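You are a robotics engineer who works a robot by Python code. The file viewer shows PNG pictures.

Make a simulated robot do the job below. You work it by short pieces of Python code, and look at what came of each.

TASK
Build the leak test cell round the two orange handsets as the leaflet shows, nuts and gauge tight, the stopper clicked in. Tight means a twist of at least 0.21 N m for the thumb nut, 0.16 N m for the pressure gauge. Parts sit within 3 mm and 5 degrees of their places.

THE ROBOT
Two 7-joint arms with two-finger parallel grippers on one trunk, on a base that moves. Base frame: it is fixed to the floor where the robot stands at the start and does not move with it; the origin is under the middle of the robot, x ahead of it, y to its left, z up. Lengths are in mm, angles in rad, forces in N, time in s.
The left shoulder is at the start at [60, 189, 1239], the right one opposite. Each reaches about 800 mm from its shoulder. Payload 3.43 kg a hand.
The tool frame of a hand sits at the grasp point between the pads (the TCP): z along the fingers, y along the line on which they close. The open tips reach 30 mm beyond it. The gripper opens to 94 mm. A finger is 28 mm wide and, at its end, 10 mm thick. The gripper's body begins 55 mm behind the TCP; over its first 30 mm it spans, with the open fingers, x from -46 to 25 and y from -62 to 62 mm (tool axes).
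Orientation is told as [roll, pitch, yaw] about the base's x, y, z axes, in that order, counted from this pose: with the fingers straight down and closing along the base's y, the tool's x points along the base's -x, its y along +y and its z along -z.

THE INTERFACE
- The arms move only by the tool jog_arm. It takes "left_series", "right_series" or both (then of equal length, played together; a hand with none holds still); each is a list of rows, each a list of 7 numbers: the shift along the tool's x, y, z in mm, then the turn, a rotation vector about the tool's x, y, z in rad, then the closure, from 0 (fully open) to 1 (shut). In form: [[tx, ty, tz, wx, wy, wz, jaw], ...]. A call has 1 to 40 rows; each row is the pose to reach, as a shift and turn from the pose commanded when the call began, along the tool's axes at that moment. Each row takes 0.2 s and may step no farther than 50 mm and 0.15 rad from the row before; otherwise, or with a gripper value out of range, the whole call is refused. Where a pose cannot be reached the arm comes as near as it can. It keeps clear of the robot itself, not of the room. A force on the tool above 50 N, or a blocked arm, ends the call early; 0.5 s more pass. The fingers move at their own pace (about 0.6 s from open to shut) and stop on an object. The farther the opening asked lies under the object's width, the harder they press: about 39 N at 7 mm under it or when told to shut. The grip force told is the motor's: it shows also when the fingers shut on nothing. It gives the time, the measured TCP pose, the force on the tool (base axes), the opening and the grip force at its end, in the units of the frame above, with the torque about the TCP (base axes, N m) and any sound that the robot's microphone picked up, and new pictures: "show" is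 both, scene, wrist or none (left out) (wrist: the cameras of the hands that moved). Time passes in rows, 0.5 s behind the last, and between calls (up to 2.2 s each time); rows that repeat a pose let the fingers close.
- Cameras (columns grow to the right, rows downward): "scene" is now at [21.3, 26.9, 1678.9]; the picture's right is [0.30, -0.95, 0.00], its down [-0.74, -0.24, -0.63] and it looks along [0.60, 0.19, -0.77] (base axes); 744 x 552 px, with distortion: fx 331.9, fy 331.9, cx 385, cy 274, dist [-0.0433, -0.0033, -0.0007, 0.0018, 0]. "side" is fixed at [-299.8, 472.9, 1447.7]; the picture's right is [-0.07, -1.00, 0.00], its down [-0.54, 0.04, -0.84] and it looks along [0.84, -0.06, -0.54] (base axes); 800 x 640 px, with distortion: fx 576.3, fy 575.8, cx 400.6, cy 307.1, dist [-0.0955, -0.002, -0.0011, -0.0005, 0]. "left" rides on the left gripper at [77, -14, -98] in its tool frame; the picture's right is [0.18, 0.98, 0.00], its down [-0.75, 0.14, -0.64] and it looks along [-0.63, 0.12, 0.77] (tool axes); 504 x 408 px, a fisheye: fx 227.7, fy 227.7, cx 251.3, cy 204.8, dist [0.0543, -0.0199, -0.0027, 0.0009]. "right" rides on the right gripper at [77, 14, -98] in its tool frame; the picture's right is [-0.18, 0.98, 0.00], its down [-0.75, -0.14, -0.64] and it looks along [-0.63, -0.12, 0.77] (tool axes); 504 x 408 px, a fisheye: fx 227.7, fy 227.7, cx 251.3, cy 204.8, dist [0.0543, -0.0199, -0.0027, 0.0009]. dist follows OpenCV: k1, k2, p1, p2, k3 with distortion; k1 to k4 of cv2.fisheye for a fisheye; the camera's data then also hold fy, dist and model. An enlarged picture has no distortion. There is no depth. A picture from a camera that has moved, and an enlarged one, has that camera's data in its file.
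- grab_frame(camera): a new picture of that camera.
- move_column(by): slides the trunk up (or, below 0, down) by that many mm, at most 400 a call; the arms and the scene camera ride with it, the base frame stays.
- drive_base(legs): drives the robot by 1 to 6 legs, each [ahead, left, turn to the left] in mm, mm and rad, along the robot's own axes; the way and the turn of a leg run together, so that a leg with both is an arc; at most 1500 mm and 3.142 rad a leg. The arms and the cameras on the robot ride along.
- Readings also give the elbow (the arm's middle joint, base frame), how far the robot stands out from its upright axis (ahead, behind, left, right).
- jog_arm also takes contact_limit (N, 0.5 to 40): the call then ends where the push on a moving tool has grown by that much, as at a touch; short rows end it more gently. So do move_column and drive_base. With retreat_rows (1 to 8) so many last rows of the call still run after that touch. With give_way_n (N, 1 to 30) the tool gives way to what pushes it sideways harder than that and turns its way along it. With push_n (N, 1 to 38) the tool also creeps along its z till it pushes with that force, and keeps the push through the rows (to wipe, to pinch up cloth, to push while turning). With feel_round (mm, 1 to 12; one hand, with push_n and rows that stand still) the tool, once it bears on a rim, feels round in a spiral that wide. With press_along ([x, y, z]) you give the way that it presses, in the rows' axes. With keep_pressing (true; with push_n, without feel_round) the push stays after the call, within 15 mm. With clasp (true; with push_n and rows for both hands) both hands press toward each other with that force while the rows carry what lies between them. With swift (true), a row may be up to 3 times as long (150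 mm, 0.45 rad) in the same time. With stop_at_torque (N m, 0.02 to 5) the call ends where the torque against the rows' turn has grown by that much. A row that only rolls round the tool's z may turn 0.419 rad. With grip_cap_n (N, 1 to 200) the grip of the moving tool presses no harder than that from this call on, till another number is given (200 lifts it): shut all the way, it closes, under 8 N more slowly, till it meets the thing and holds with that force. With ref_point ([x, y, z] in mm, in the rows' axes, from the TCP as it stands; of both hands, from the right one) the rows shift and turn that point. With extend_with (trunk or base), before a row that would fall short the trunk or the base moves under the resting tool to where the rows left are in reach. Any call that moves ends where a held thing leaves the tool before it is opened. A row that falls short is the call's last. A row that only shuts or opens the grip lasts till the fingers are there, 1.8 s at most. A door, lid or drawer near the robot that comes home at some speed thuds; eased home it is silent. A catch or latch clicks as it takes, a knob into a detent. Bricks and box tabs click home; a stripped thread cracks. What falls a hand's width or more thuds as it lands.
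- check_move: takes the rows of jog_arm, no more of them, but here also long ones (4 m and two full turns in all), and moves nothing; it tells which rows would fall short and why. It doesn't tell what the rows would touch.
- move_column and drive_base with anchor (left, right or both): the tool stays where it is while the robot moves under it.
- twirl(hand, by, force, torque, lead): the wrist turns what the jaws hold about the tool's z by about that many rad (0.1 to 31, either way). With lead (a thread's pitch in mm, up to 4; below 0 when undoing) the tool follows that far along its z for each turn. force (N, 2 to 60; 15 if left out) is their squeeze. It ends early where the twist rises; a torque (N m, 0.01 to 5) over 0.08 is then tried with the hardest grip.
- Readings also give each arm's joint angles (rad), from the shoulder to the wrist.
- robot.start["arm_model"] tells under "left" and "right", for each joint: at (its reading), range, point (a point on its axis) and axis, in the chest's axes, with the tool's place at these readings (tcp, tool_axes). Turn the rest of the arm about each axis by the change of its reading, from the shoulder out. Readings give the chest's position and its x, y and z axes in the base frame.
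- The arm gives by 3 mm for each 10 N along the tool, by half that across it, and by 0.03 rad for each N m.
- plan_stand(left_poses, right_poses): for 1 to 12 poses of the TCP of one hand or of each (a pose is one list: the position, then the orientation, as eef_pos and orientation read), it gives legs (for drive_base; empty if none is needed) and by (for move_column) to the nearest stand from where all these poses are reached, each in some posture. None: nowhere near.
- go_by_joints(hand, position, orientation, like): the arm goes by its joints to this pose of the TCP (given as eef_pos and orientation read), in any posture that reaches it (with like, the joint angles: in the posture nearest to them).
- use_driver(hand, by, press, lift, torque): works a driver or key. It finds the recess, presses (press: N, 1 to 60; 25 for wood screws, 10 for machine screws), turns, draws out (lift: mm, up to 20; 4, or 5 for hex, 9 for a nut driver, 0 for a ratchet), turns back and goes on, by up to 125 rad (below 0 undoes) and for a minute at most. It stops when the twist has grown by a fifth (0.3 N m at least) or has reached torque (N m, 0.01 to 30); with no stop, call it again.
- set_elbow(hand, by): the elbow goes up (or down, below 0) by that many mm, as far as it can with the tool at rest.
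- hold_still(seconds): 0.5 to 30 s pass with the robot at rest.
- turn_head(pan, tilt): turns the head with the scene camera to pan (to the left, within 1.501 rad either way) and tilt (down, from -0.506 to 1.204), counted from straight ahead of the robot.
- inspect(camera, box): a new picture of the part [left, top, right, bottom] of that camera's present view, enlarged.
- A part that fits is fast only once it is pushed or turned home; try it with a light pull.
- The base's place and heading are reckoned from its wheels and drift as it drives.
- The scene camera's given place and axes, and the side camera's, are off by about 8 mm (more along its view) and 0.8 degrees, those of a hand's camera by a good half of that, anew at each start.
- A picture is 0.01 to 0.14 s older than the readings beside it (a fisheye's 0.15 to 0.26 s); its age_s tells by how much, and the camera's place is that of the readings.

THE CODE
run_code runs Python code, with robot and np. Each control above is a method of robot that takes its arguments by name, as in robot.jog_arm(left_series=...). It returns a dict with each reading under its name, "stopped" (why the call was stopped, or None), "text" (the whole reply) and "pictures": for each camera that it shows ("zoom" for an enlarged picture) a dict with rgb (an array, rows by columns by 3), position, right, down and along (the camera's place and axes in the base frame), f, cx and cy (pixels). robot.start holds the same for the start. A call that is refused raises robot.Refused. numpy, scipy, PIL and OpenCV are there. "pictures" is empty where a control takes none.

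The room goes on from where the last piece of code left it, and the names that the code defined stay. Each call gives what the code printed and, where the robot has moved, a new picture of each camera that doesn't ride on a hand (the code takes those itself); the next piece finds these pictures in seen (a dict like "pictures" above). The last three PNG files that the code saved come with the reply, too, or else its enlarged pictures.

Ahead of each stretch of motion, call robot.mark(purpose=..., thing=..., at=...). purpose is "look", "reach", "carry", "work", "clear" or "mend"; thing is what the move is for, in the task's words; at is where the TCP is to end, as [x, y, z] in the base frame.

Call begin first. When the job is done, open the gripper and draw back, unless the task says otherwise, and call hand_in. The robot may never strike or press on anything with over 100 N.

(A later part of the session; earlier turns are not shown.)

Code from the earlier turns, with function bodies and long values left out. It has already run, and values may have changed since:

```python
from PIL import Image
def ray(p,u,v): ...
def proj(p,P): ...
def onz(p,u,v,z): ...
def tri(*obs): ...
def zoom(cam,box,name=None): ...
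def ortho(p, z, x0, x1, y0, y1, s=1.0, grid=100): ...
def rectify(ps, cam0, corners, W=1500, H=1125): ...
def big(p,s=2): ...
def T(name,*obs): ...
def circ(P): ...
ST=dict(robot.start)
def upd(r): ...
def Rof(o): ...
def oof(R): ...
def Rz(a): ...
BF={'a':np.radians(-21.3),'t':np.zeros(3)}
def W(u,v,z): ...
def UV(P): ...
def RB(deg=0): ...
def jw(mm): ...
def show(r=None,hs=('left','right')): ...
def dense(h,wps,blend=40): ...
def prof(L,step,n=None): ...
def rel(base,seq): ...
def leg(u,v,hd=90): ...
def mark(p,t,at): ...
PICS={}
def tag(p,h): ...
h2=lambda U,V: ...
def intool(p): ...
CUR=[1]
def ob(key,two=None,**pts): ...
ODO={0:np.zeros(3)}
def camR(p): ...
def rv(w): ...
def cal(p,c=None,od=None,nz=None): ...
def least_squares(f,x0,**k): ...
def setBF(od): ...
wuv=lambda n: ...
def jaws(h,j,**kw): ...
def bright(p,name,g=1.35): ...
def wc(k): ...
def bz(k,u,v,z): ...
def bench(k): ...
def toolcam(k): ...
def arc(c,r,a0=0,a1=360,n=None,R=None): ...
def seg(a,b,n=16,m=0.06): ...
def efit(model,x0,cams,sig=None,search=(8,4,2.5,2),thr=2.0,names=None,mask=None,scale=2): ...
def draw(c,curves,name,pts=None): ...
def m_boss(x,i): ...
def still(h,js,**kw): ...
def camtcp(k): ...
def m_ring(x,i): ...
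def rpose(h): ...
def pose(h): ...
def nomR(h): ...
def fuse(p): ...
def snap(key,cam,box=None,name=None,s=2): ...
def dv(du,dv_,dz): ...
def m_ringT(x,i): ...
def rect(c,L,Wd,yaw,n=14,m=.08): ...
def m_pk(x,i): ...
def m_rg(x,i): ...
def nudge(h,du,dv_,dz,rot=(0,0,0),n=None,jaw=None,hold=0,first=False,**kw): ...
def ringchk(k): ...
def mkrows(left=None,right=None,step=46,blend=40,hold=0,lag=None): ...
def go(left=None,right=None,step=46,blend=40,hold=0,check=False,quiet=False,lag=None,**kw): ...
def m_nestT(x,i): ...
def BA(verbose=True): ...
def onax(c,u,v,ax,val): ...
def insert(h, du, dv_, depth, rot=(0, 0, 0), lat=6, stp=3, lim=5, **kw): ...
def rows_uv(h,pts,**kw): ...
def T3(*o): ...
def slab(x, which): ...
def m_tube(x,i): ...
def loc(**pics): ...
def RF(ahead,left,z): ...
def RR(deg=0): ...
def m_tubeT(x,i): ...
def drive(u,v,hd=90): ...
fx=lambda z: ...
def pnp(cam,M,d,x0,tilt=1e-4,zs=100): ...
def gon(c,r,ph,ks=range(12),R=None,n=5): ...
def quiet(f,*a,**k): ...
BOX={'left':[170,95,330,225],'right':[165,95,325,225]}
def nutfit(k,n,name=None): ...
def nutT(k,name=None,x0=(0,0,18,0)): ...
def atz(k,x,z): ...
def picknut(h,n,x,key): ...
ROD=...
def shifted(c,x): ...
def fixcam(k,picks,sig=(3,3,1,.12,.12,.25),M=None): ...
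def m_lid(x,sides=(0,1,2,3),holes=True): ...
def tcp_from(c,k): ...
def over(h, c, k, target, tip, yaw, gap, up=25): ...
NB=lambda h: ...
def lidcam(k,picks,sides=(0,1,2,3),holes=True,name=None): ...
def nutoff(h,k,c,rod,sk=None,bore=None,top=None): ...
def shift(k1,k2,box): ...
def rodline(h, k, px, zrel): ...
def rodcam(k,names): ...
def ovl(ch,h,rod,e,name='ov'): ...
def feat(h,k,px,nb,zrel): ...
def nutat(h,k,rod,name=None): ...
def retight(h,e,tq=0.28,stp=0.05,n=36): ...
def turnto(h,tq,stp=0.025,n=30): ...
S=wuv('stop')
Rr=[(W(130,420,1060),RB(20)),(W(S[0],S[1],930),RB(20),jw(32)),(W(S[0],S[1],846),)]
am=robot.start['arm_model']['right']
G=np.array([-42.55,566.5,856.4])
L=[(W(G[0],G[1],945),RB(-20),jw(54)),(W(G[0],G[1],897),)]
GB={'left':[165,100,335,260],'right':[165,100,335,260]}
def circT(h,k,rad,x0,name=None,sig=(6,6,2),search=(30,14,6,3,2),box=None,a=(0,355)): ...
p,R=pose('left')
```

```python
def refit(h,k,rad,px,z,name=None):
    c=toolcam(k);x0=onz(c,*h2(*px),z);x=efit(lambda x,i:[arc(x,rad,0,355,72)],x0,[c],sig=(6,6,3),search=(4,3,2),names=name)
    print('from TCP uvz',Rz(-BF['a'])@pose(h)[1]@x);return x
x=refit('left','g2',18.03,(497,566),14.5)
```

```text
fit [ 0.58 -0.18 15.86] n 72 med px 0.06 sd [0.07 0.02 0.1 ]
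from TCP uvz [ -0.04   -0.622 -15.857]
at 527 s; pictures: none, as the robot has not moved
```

```python
jaws('left',1.0)
snap('g3','left',GB['left']);GT=refit('left','g3',18.03,(497,566),15.8)
assert 36<ST['left_grip_width']<41
pl=UV(pose('left')[0])
mark('carry','pressure gauge',W(995,350.7,1062))
r=go(left=[(W(pl[0],pl[1],pl[2]+45),pose('left')[1]),(RF(375,130,1130),RR(-12))],step=40,blend=20,hold=1)
snap('g4','left',GB['left']);GT=refit('left','g4',18.03,(497,566),15.8,['g4f'])
print(proj(bench('g_s'),UV(pose('left')[0])-[0,0,50]))
snap('sfull','side');q=proj(bench('sfull'),UV(pose('left')[0])-[0,0,45])[0];print(q)
snap('g4s','side',[int(q[0]-50),int(q[1]-40),int(q[0]+50),int(q[1]+40)],'g4s')
```

```text
stopped: None | t 528.2 [('left_mean force', [0.18, 0.18, 0.28]), ('right_mean force', [0.16, -0.27, -0.03]), ("left joints allow a turn about the tool's z of", [2.618, -3.142])]
left uvz [-44.46 566.9  868.7 ] rpy [ -0.06   0.11 -20.  ] F [-0.6 -0.1 -0.4] M [ 0.05 -0.05  0.04] w 38.1 g 38.9 q [-0.086, 1.372, 0.216, 0.763, 0.002, 0.791, -0.283] elb [ -57.  351. 1242.]
base [107.4 -19.6   0. ] 91.08 chest z 1246.3
fit [-1.31  0.24 18.6 ] n 37 med px 0.67 sd [0.15 0.05 0.25]
from TCP uvz [  0.224   1.269 -18.599]
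stopped: None | t 531.0 [("left joints allow a turn about the tool's z of", [2.967, -2.967])]
left uvz [ -26.7   352.51 1130.7 ] rpy [  0.23   0.   -11.12] F [ 0.   0.2 -0.8] M [-0.02 -0.04  0.  ] w 38.1 g 39.2 q [-0.188, 0.056, 0.489, 1.909, -0.005, 0.684, -0.019] elb [ -59.  156. 1523.]
base [107.4 -19.6   0. ] 91.08 chest z 1246.4
fit [-0.23  0.23 16.64] n 35 med px 0.47 sd [0.15 0.05 0.25]
from TCP uvz [ -0.245   0.299 -16.638]
[[1837.207 -521.82 ]]
[512.479 393.135]
at 531 s; pictures: scene, side, g4f.png, g4s.png
```

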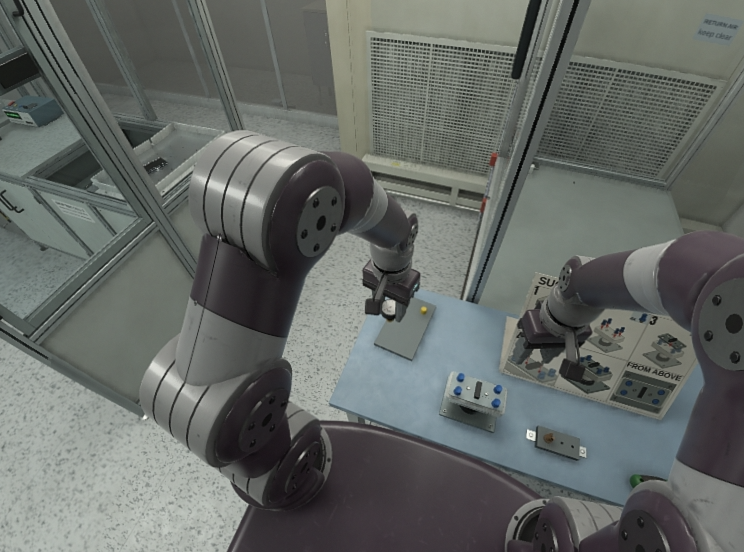

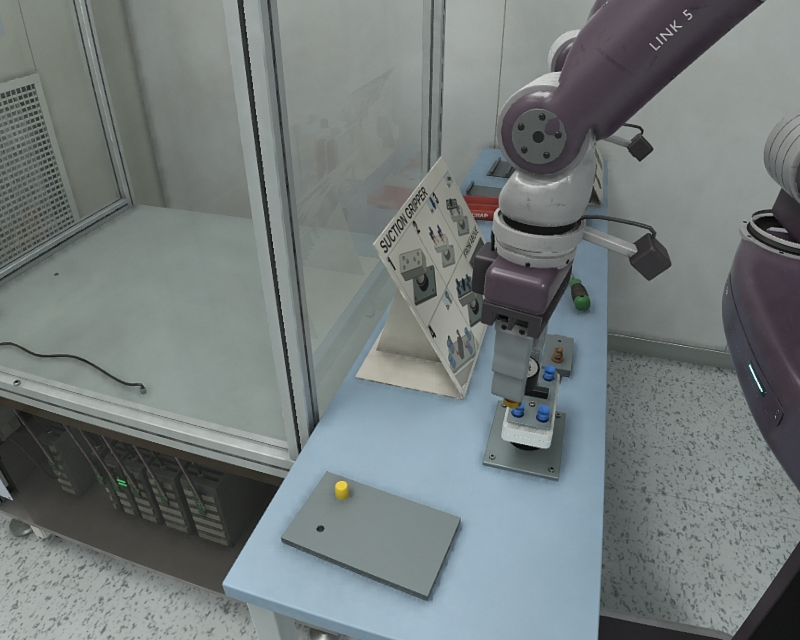

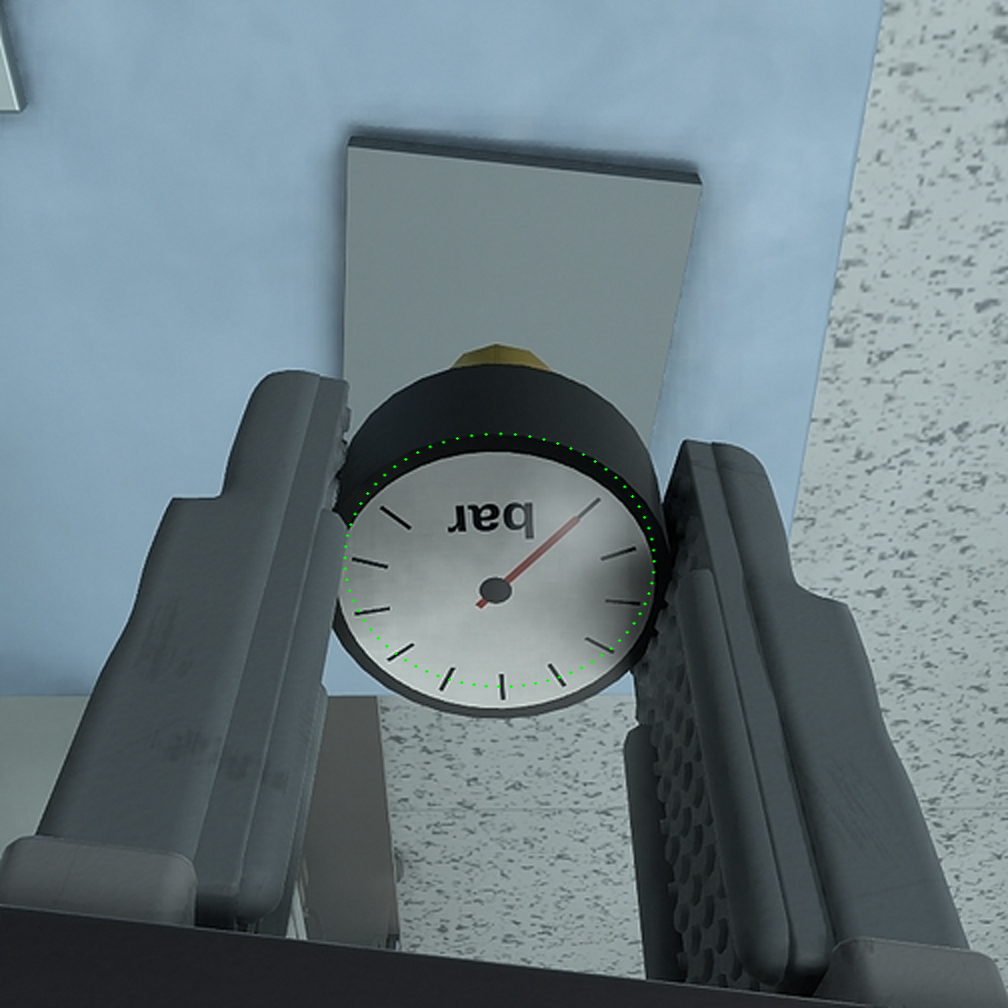

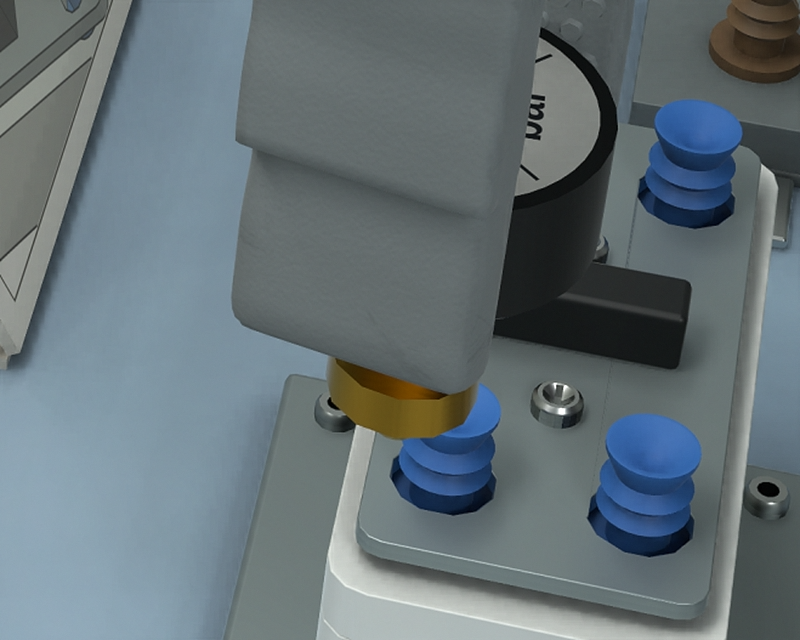

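```python
refit('left','g3',18.03,(495,589),13.5)
GT=refit('left','g4',18.03,(495,589),13.5)
mark('reach','stopper',W(S[0],S[1],846))
r=upd(robot.drive_base(legs=[[0,0,float(np.radians(14.5))]]));old=ODO[CUR[0]];CUR[0]+=1;ODO[CUR[0]]=old.copy();show(r)
snap('t5l','left',None,'t5l');ct=bench('t5l');print({n:(2*proj(ct,wuv(n))[0]).round(0) for n in('stop','ta','tb','tc','td','s1','s2')})
snap('t5r','right',None,'t5r');ct=bench('t5r');print({n:(2*proj(ct,wuv(n))[0]).round(0) for n in('stop','ta','tb','tc','td','s1','s2')})
```

```text
fit [ 0.13 -0.21 12.05] n 71 med px 0.05 sd [0.07 0.03 0.1 ]
from TCP uvz [  0.138  -0.149 -12.048]
fit [ 0.15 -0.2  12.07] n 70 med px 0.05 sd [0.07 0.03 0.1 ]
from TCP uvz [  0.129  -0.162 -12.071]
stopped: None | t 532.4 []
left uvz [-114.31  307.55 1130.2 ] rpy [ 0.23 -0.11  3.32] F [-0.7 -0.1 -0.2] M [ 0.    0.02 -0.03] w 38.1 g 39.4 q [-0.188, 0.058, 0.489, 1.909, -0.005, 0.684, -0.019] elb [ -98.  108. 1520.]
right uvz [ 160.75  369.95 1128.4 ] rpy [ 0.11 -0.4  35.  ] F [ 0.3  0.4 -0.6] M [ 0.01 -0.03 -0.01] w 42.1 g 0.2 q [-0.117, 0.009, 0.497, 1.984, 0.003, 0.644, -0.223] elb [ 234.  191. 1532.]
base [109.7 -15.2   0. ] 105.52 chest z 1246.4
{'stop': array([332., 383.]), 'ta': array([451., 274.]), 'tb': array([404., 418.]), 'tc': array([311., 392.]), 'td': array([335., 240.]), 's1': array([229., 119.]), 's2': array([227., 205.])}
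{'stop': array([547., 395.]), 'ta': array([698., 319.]), 'tb': array([588., 436.]), 'tc': array([507., 399.]), 'td': array([613., 261.]), 's1': array([555., 101.]), 's2': array([512., 188.])}
at 532 s; pictures: scene, side, t5l.png, t5r.png
```

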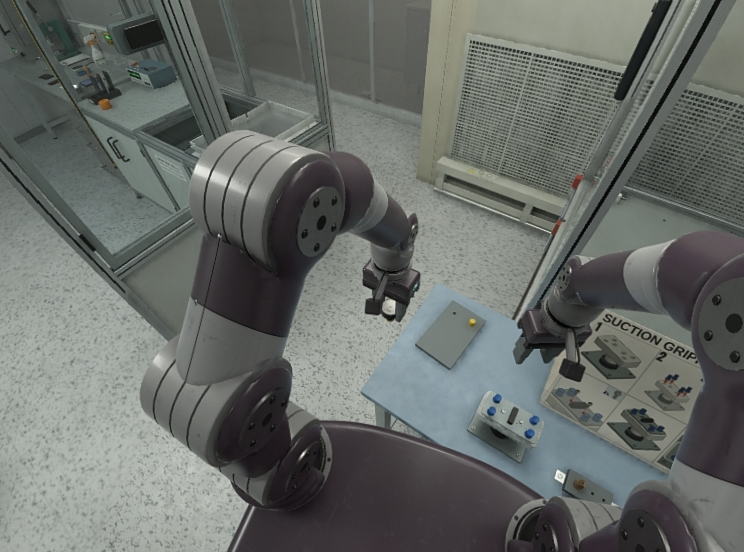

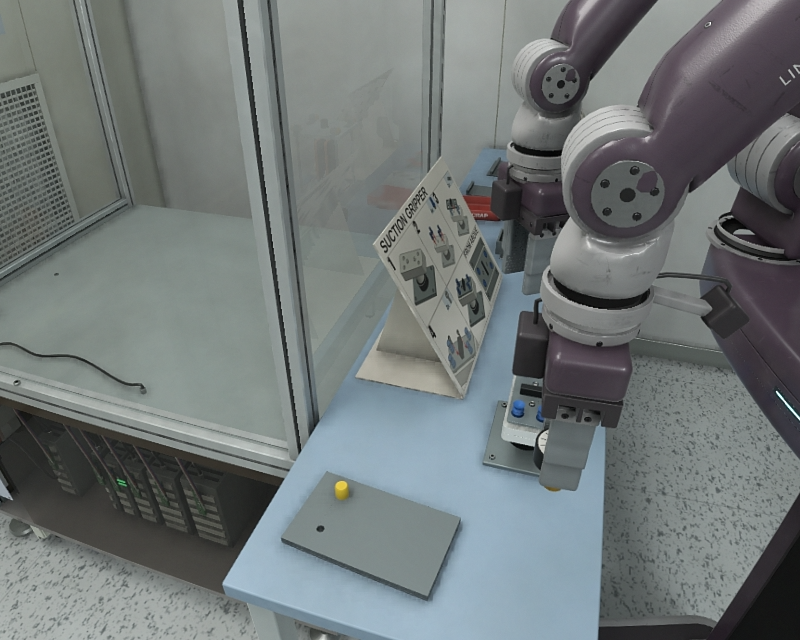

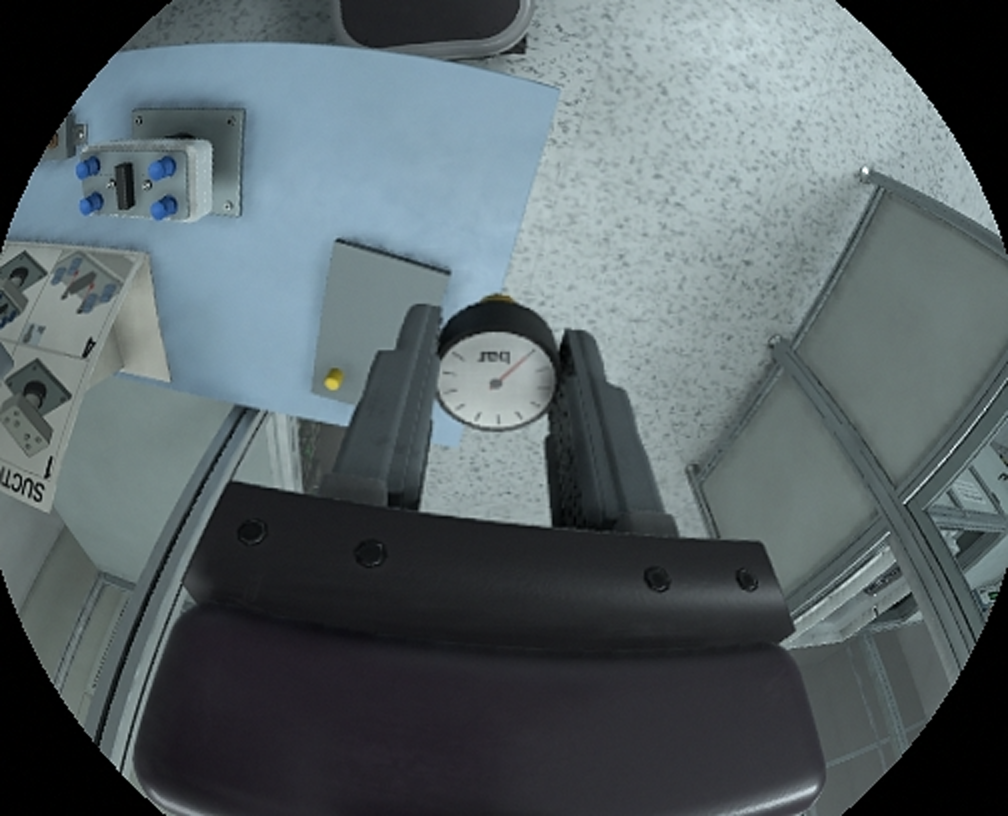

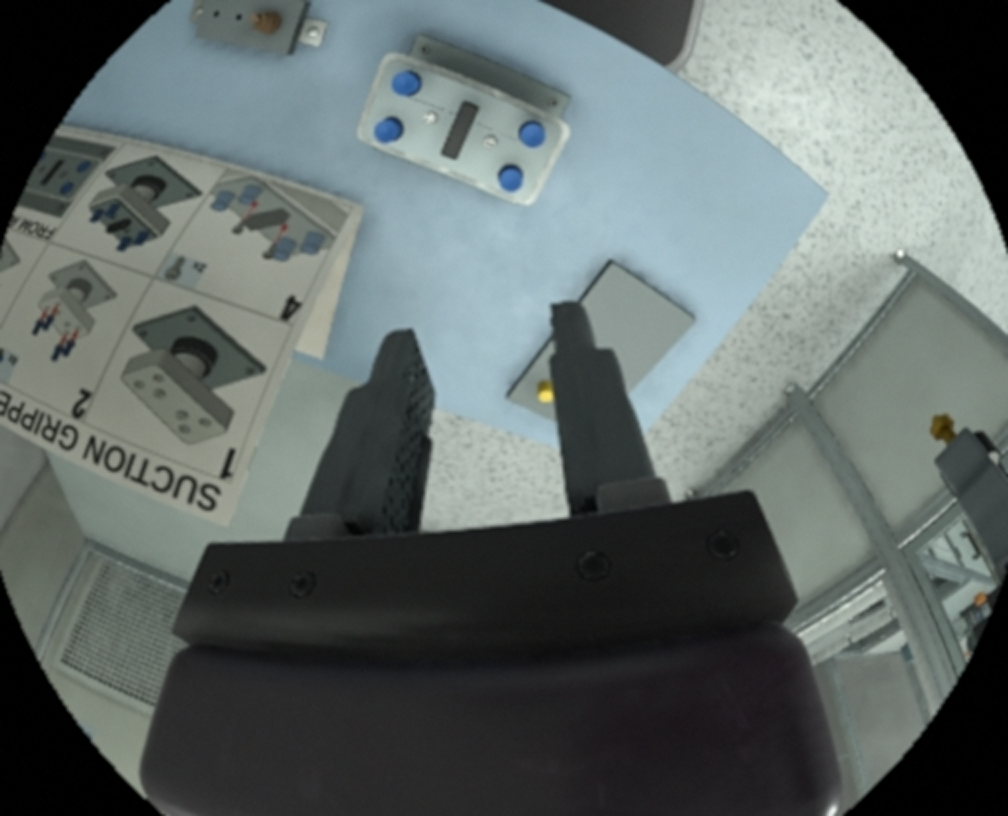

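```python
snap('g5r','right',[450,195,500,245],'g5r')
loc(t5l=dict(stop=(331,383),ta=(450,274),td=(334,241),s1=(231,120),s2=(228,206)),t5r=dict(stop=(545,395.5),ta=(696,319),td=(613,262),tc=(508,399),s1=(553,102)))
S=np.array([17.2,559.8,831.0])
Rr=[(W(S[0]+8,S[1]-10,925),RB(35),jw(32)),(W(S[0],S[1],905),),(W(S[0],S[1],872),)]
rc=go(right=Rr+[(W(S[0],S[1],845),)],check=True)
if 'every row' in rc['text']:
    r=go(right=Rr,step=38,blend=15,hold=2)
    snap('s1','right',BOX['right'],'s1');p,R=pose('right');print(2*proj(toolcam('s1'),R.T@(W(*S)-p)))
```

```text
odo [ 1.58  17.248 -0.03 ] res [ 0.3  0.4  0.2  0.7  0.1 -0.1 -1.1  0.1 -0.5 -0.3  0.8  0.2  0.6  0.5 -0.3 -0.3 -0.8  0.1  0.5 -0.3]
11 rows; every row is in reach
stopped: None | t 535.2 [('left_mean force', [0.19, 0.35, -0.65]), ('right_mean force', [-0.18, 0.29, -0.57]), ("right joints allow a turn about the tool's z of", [2.967, -2.793])]
right uvz [ 17.66 558.87 871.  ] rpy [ 0.11  0.11 34.94] F [ 0.1  0.3 -0.4] M [-0.01 -0.   -0.02] w 32.7 g 0.0 q [-0.229, 1.389, 0.206, 0.728, 0.002, 0.819, -0.112] elb [ 126.  364. 1238.]
base [109.  -15.6   0. ] 105.52 chest z 1246.3
[[512.663 584.421]]
at 535 s; pictures: scene, side, g5r.png, s1.png
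```

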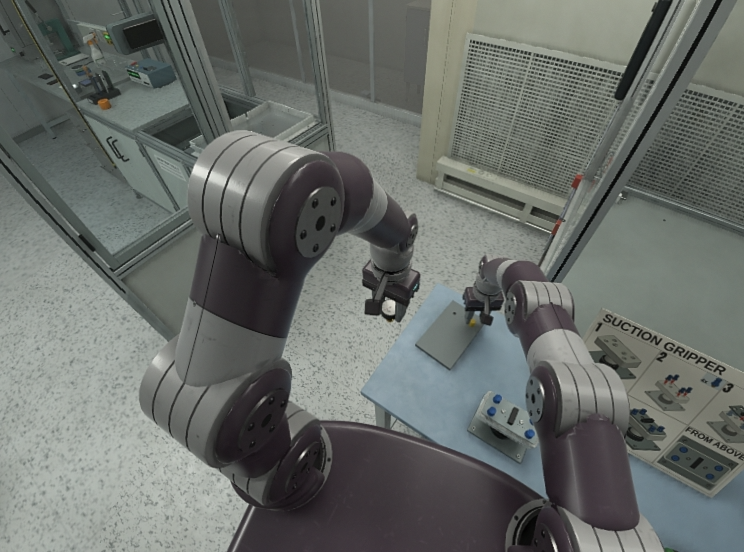

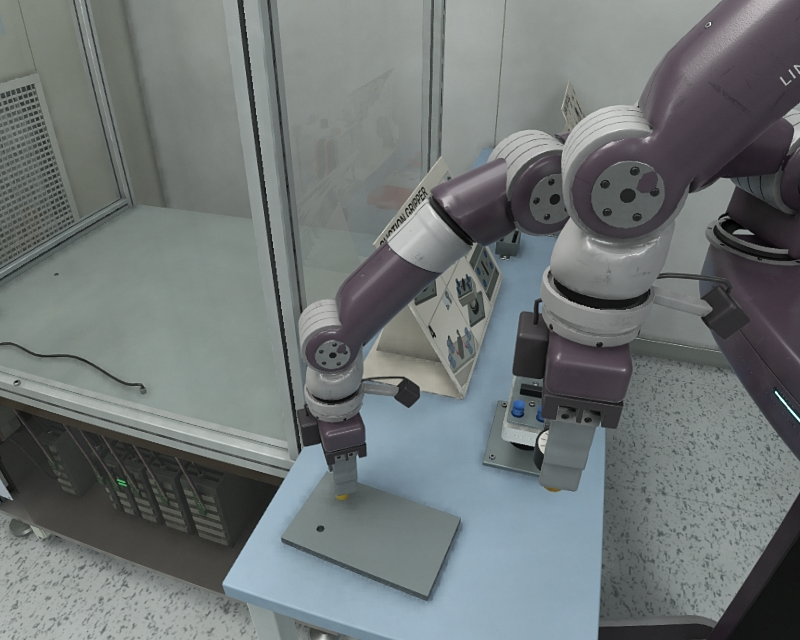

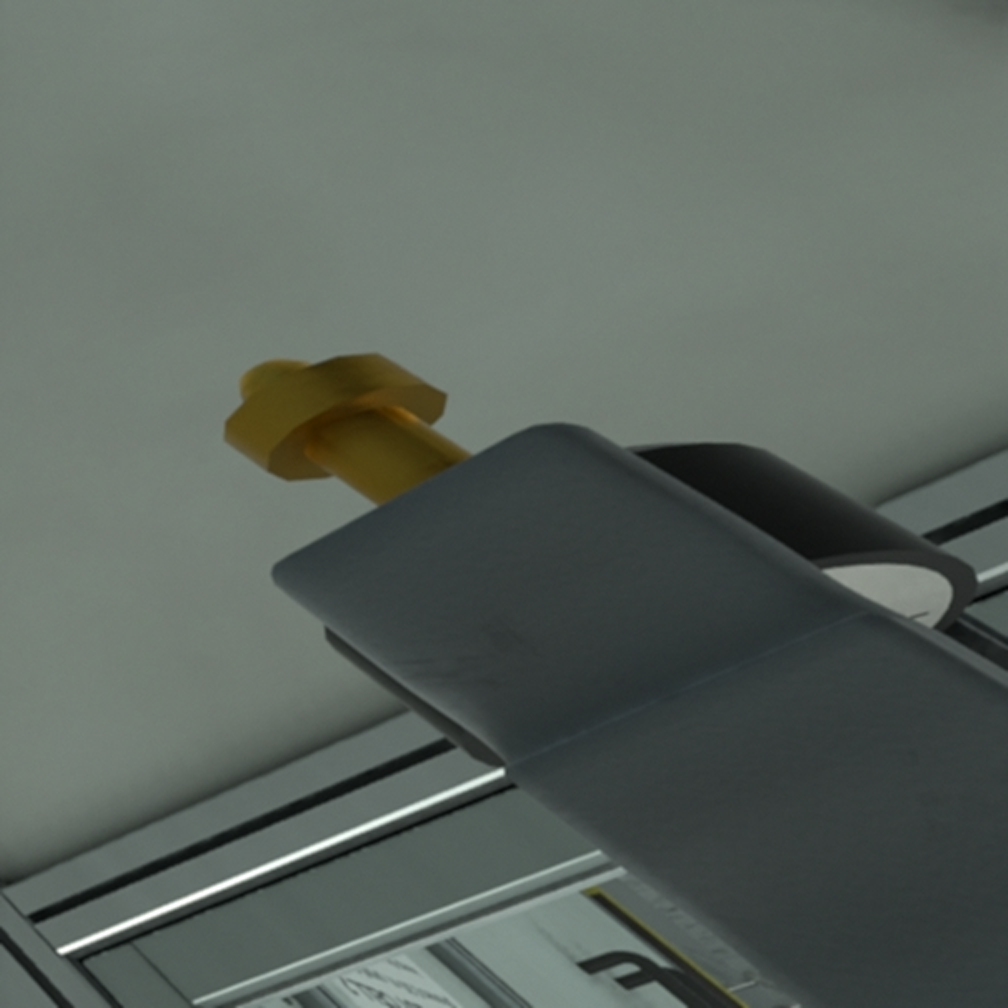

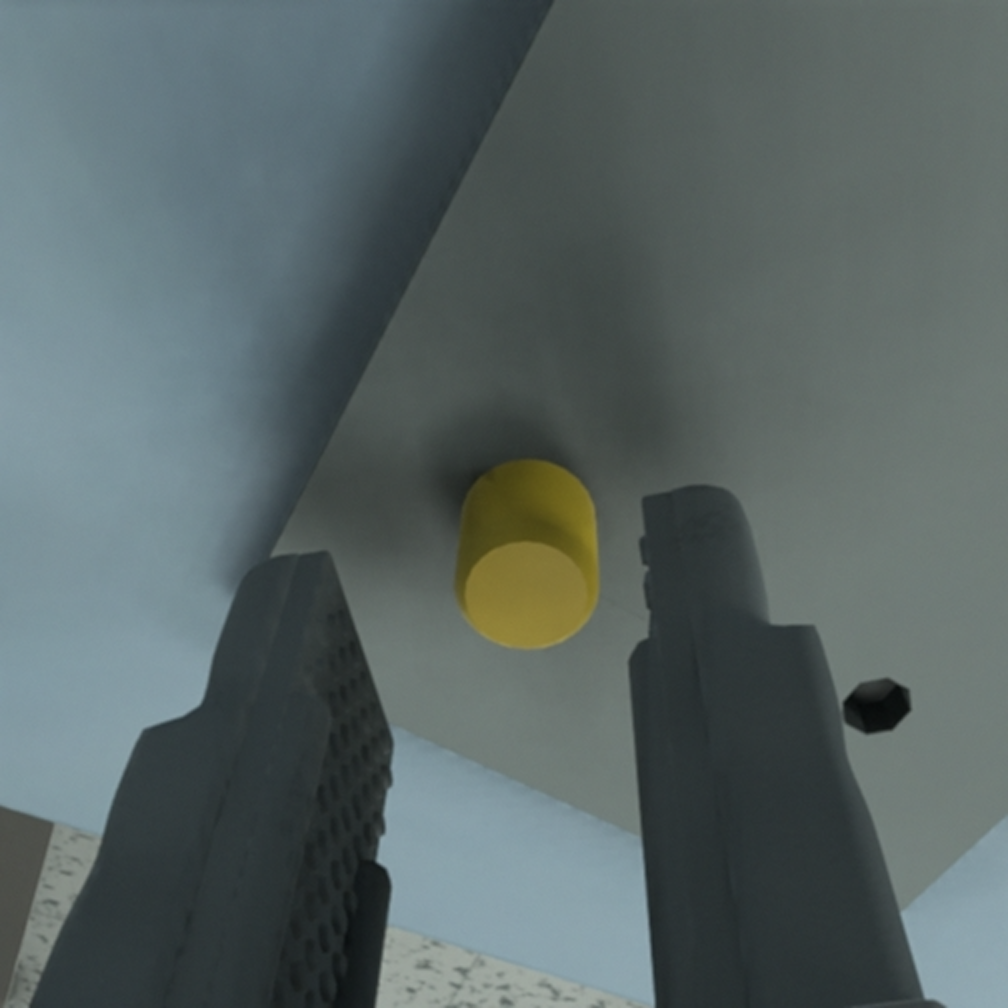

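```python
def stopT(k,px,z,name=None,sz=1.0):
    c=toolcam(k);x0=onz(c,*h2(*px),z)
    x=efit(lambda x,i:[arc(x,7.5,0,355,48),arc(x+[0,0,19.5],9,-55,75,20)],x0,[c],sig=(6,6,sz),search=(4,3,2),names=name)
    e=Rz(-BF['a'])@pose('right')[1]@x;print('from TCP uvz',e);return x,e
x,e=stopT('s1',(526,594),40,['s1f'])
assert np.linalg.norm(e[:2])<5 and -44<e[2]<-36
r=nudge('right',e[0]*.8,e[1]*.8,e[2]+17,n=3,first=True,jaw=jw(26),hold=2)
snap('s2','right',BOX['right'],'s2')
```

```text
fit [-2.33  1.34 39.87] n 62 med px 0.34 sd [0.17 0.05 0.32]
from TCP uvz [ -2.449   1.039 -39.867]
stopped: None | t 536.4 [('left_mean force', [-0.18, 0.24, -0.65]), ('right_mean force', [-0.11, 0.32, 0.07]), ("right joints allow a turn about the tool's z of", [2.967, -2.793])]
right uvz [ 17.11 561.01 848.7 ] rpy [ 0.11  0.11 34.94] F [0.1 0.  0.4] M [-0.   -0.02 -0.01] w 26.1 g 0.0 q [-0.23, 1.499, 0.162, 0.641, 0.002, 0.841, -0.112] elb [ 126.  362. 1212.]
base [109.  -15.6   0. ] 105.52 chest z 1246.3
at 536 s; pictures: scene, side, s1f.png, s2.png
```

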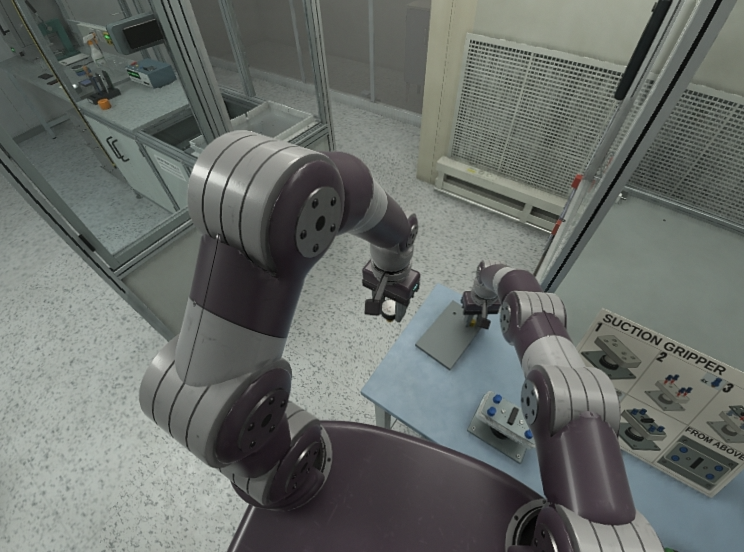

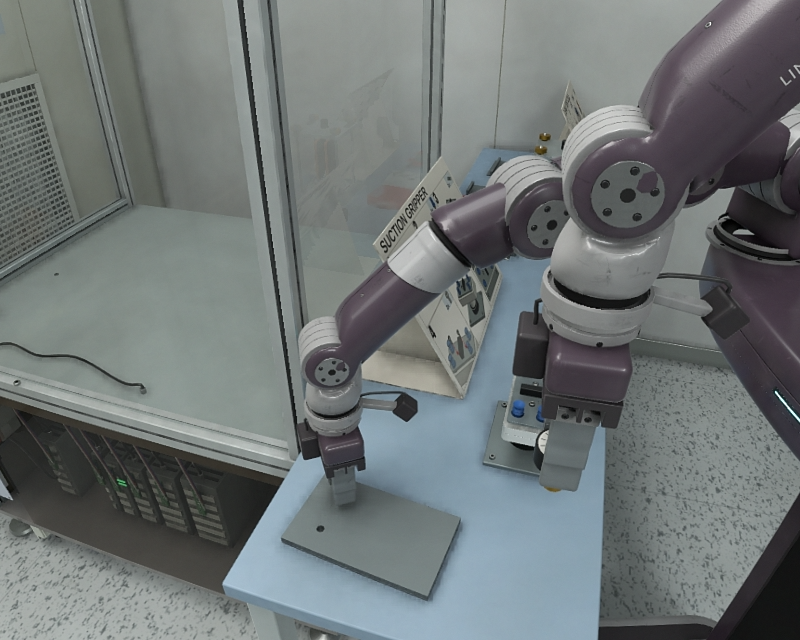

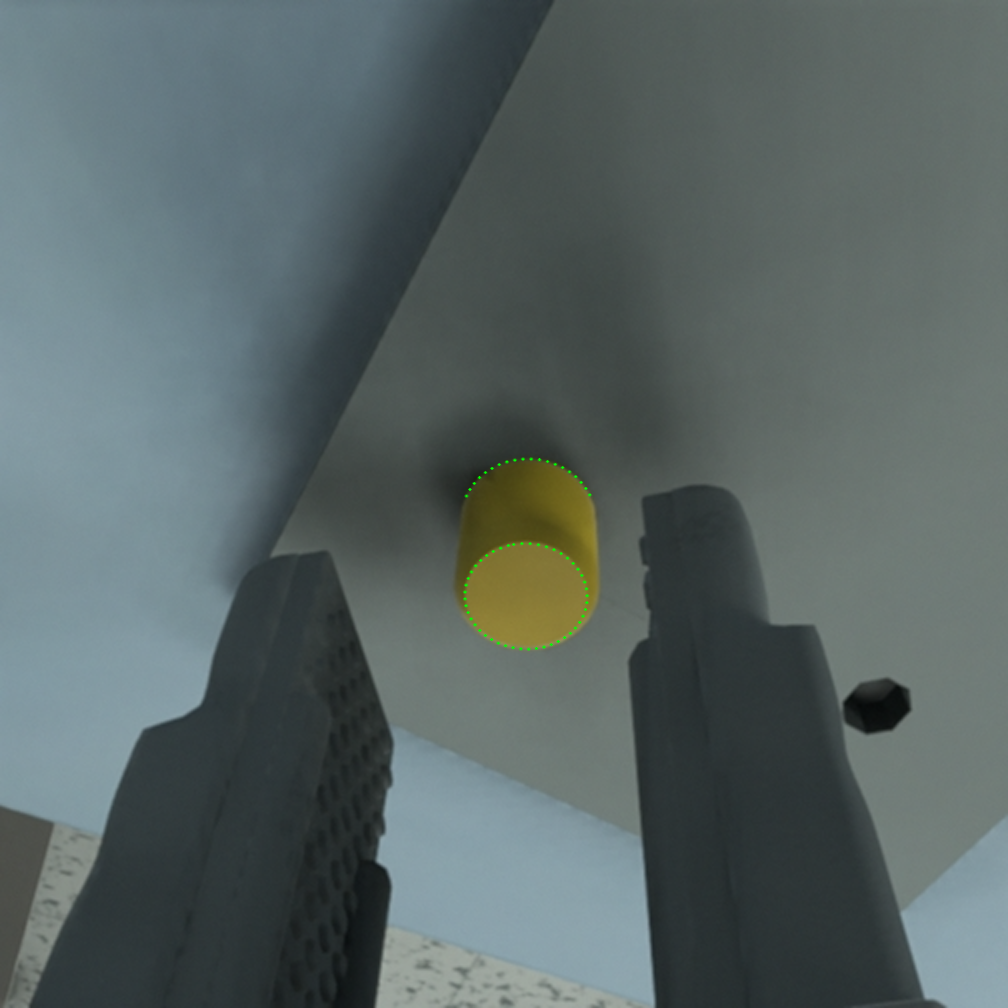

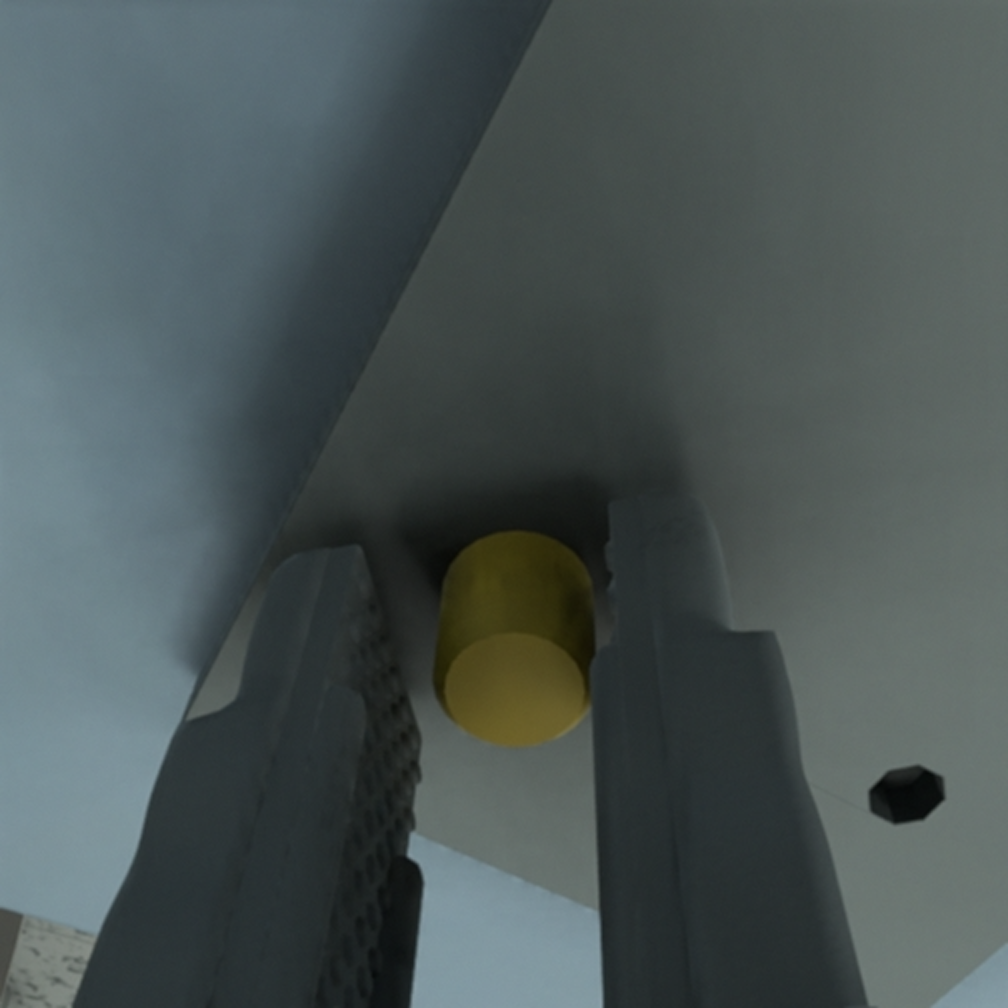

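```python
x,e=stopT('s2',(515,689),17.5)
assert np.linalg.norm(e[:2])<2
r=rows_uv('right',[(e[0]*.7,e[1]*.7,-1.2,jw(23)),(e[0]*.7,e[1]*.7,-1.2,1.0),(e[0]*.7,e[1]*.7,-1.2,1.0)])
snap('s3','right',BOX['right'],'s3')
```

```text
fit [-0.29  0.86 17.45] n 65 med px 0.28 sd [0.14 0.04 0.21]
from TCP uvz [ -0.868  -0.316 -17.454]
stopped: None | t 537.0 [('left_mean force', [-0.49, 0.18, -0.36]), ('right_mean force', [0.58, 0.34, 1.36]), ("right joints allow a turn about the tool's z of", [2.967, -2.793])]
right uvz [ 15.59 561.11 850.2 ] rpy [ 0.11  0.23 34.94] F [1.4 0.4 1.2] M [-0.02 -0.02 -0.03] w 16.1 g 38.9 q [-0.232, 1.506, 0.157, 0.634, 0.002, 0.845, -0.108] elb [ 122.  364. 1208.]
base [109.  -15.6   0. ] 105.52 chest z 1246.3
at 537 s; pictures: scene, side, s3.png
```

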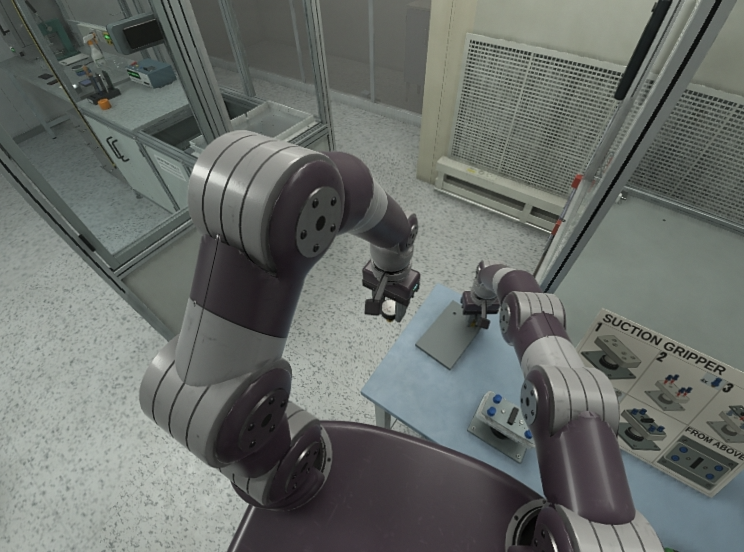

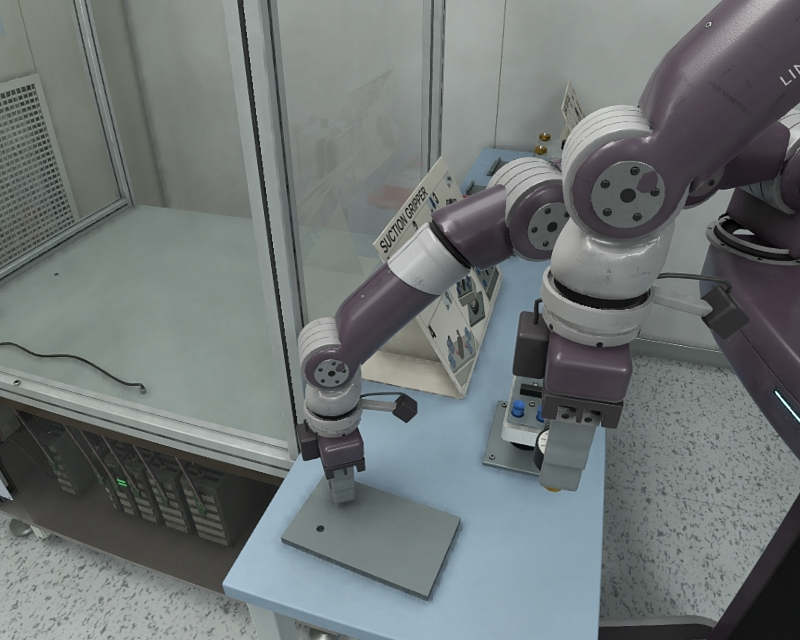

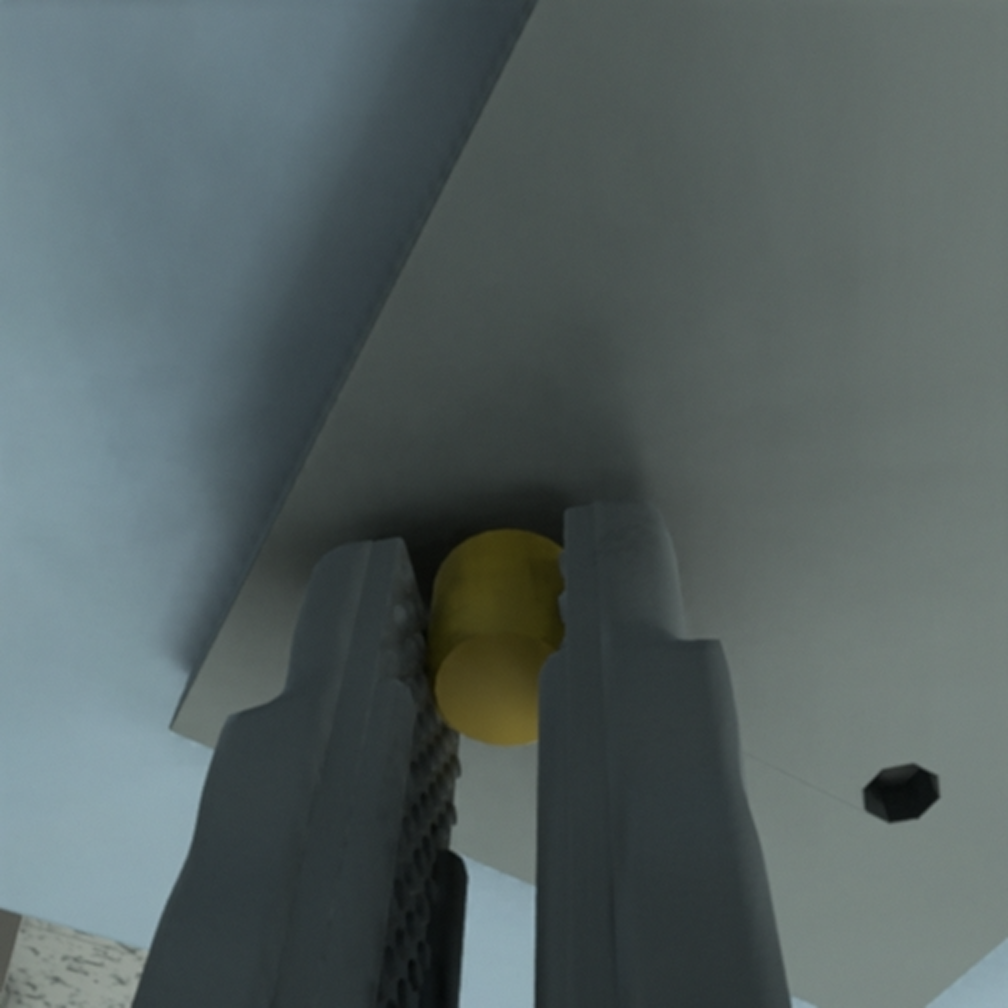

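```python
pr=UV(pose('right')[0])
mark('carry','stopper',W(1071,350,1050))
r=go(right=[(W(pr[0],pr[1],pr[2]+40),pose('right')[1]),(RF(372,-175,1135),RR(90))],step=42,blend=15,hold=1)
assert r['stopped'] is None and 14<ST['right_grip_width']<19
snap('s4','right',BOX['right'],'s4')
mark('carry','pressure gauge',W(995,350.7,1062))
r=drive(1035,-25)
snap('c5l','left',None,'c5l');c=bench('c5l');print({n:(proj(c,ROD[n])[0]*2).round(0) for n in ROD})
snap('c5r','right',None,'c5r')
```

```text
stopped: None | t 540.2 [("right joints allow a turn about the tool's z of", [4.538, -1.396])]
right uvz [ 179.58  387.94 1132.6 ] rpy [ -0.11  -0.11 105.36] F [-0.9  0.5  0.3] M [0.01 0.   0.02] w 16.1 g 39.2 q [-0.037, 0.023, 0.508, 1.922, 0.003, 0.686, -1.534] elb [ 241.  196. 1527.]
base [109.  -15.6   0. ] 105.52 chest z 1245.9
stopped: None | t 545.3 []
left uvz [ 882.88  343.9  1130.9 ] rpy [  0.06  -0.11 -11.76] F [-0.2  0.   0.2] M [-0.01 -0.   -0.03] w 38.1 g 38.3 q [-0.188, 0.056, 0.489, 1.909, -0.005, 0.684, -0.021] elb [ 848.  147. 1523.]
right uvz [1190.03  342.1  1133.2 ] rpy [-0.23 -0.17 90.06] F [-0.1  0.5  0.1] M [-0.02 -0.02  0.04] w 16.1 g 39.0 q [-0.037, 0.023, 0.506, 1.922, 0.003, 0.686, -1.532] elb [1202.  144. 1525.]
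base [1016.2  -31.6    0. ] 90.28 chest z 1246.8
{'rFR': array([300., 173.]), 'rBR': array([123., 213.]), 'rBL': array([187., 379.]), 'rFL': array([344., 373.])}
at 545 s; pictures: scene, side, s4.png, c5l.png, c5r.png
```

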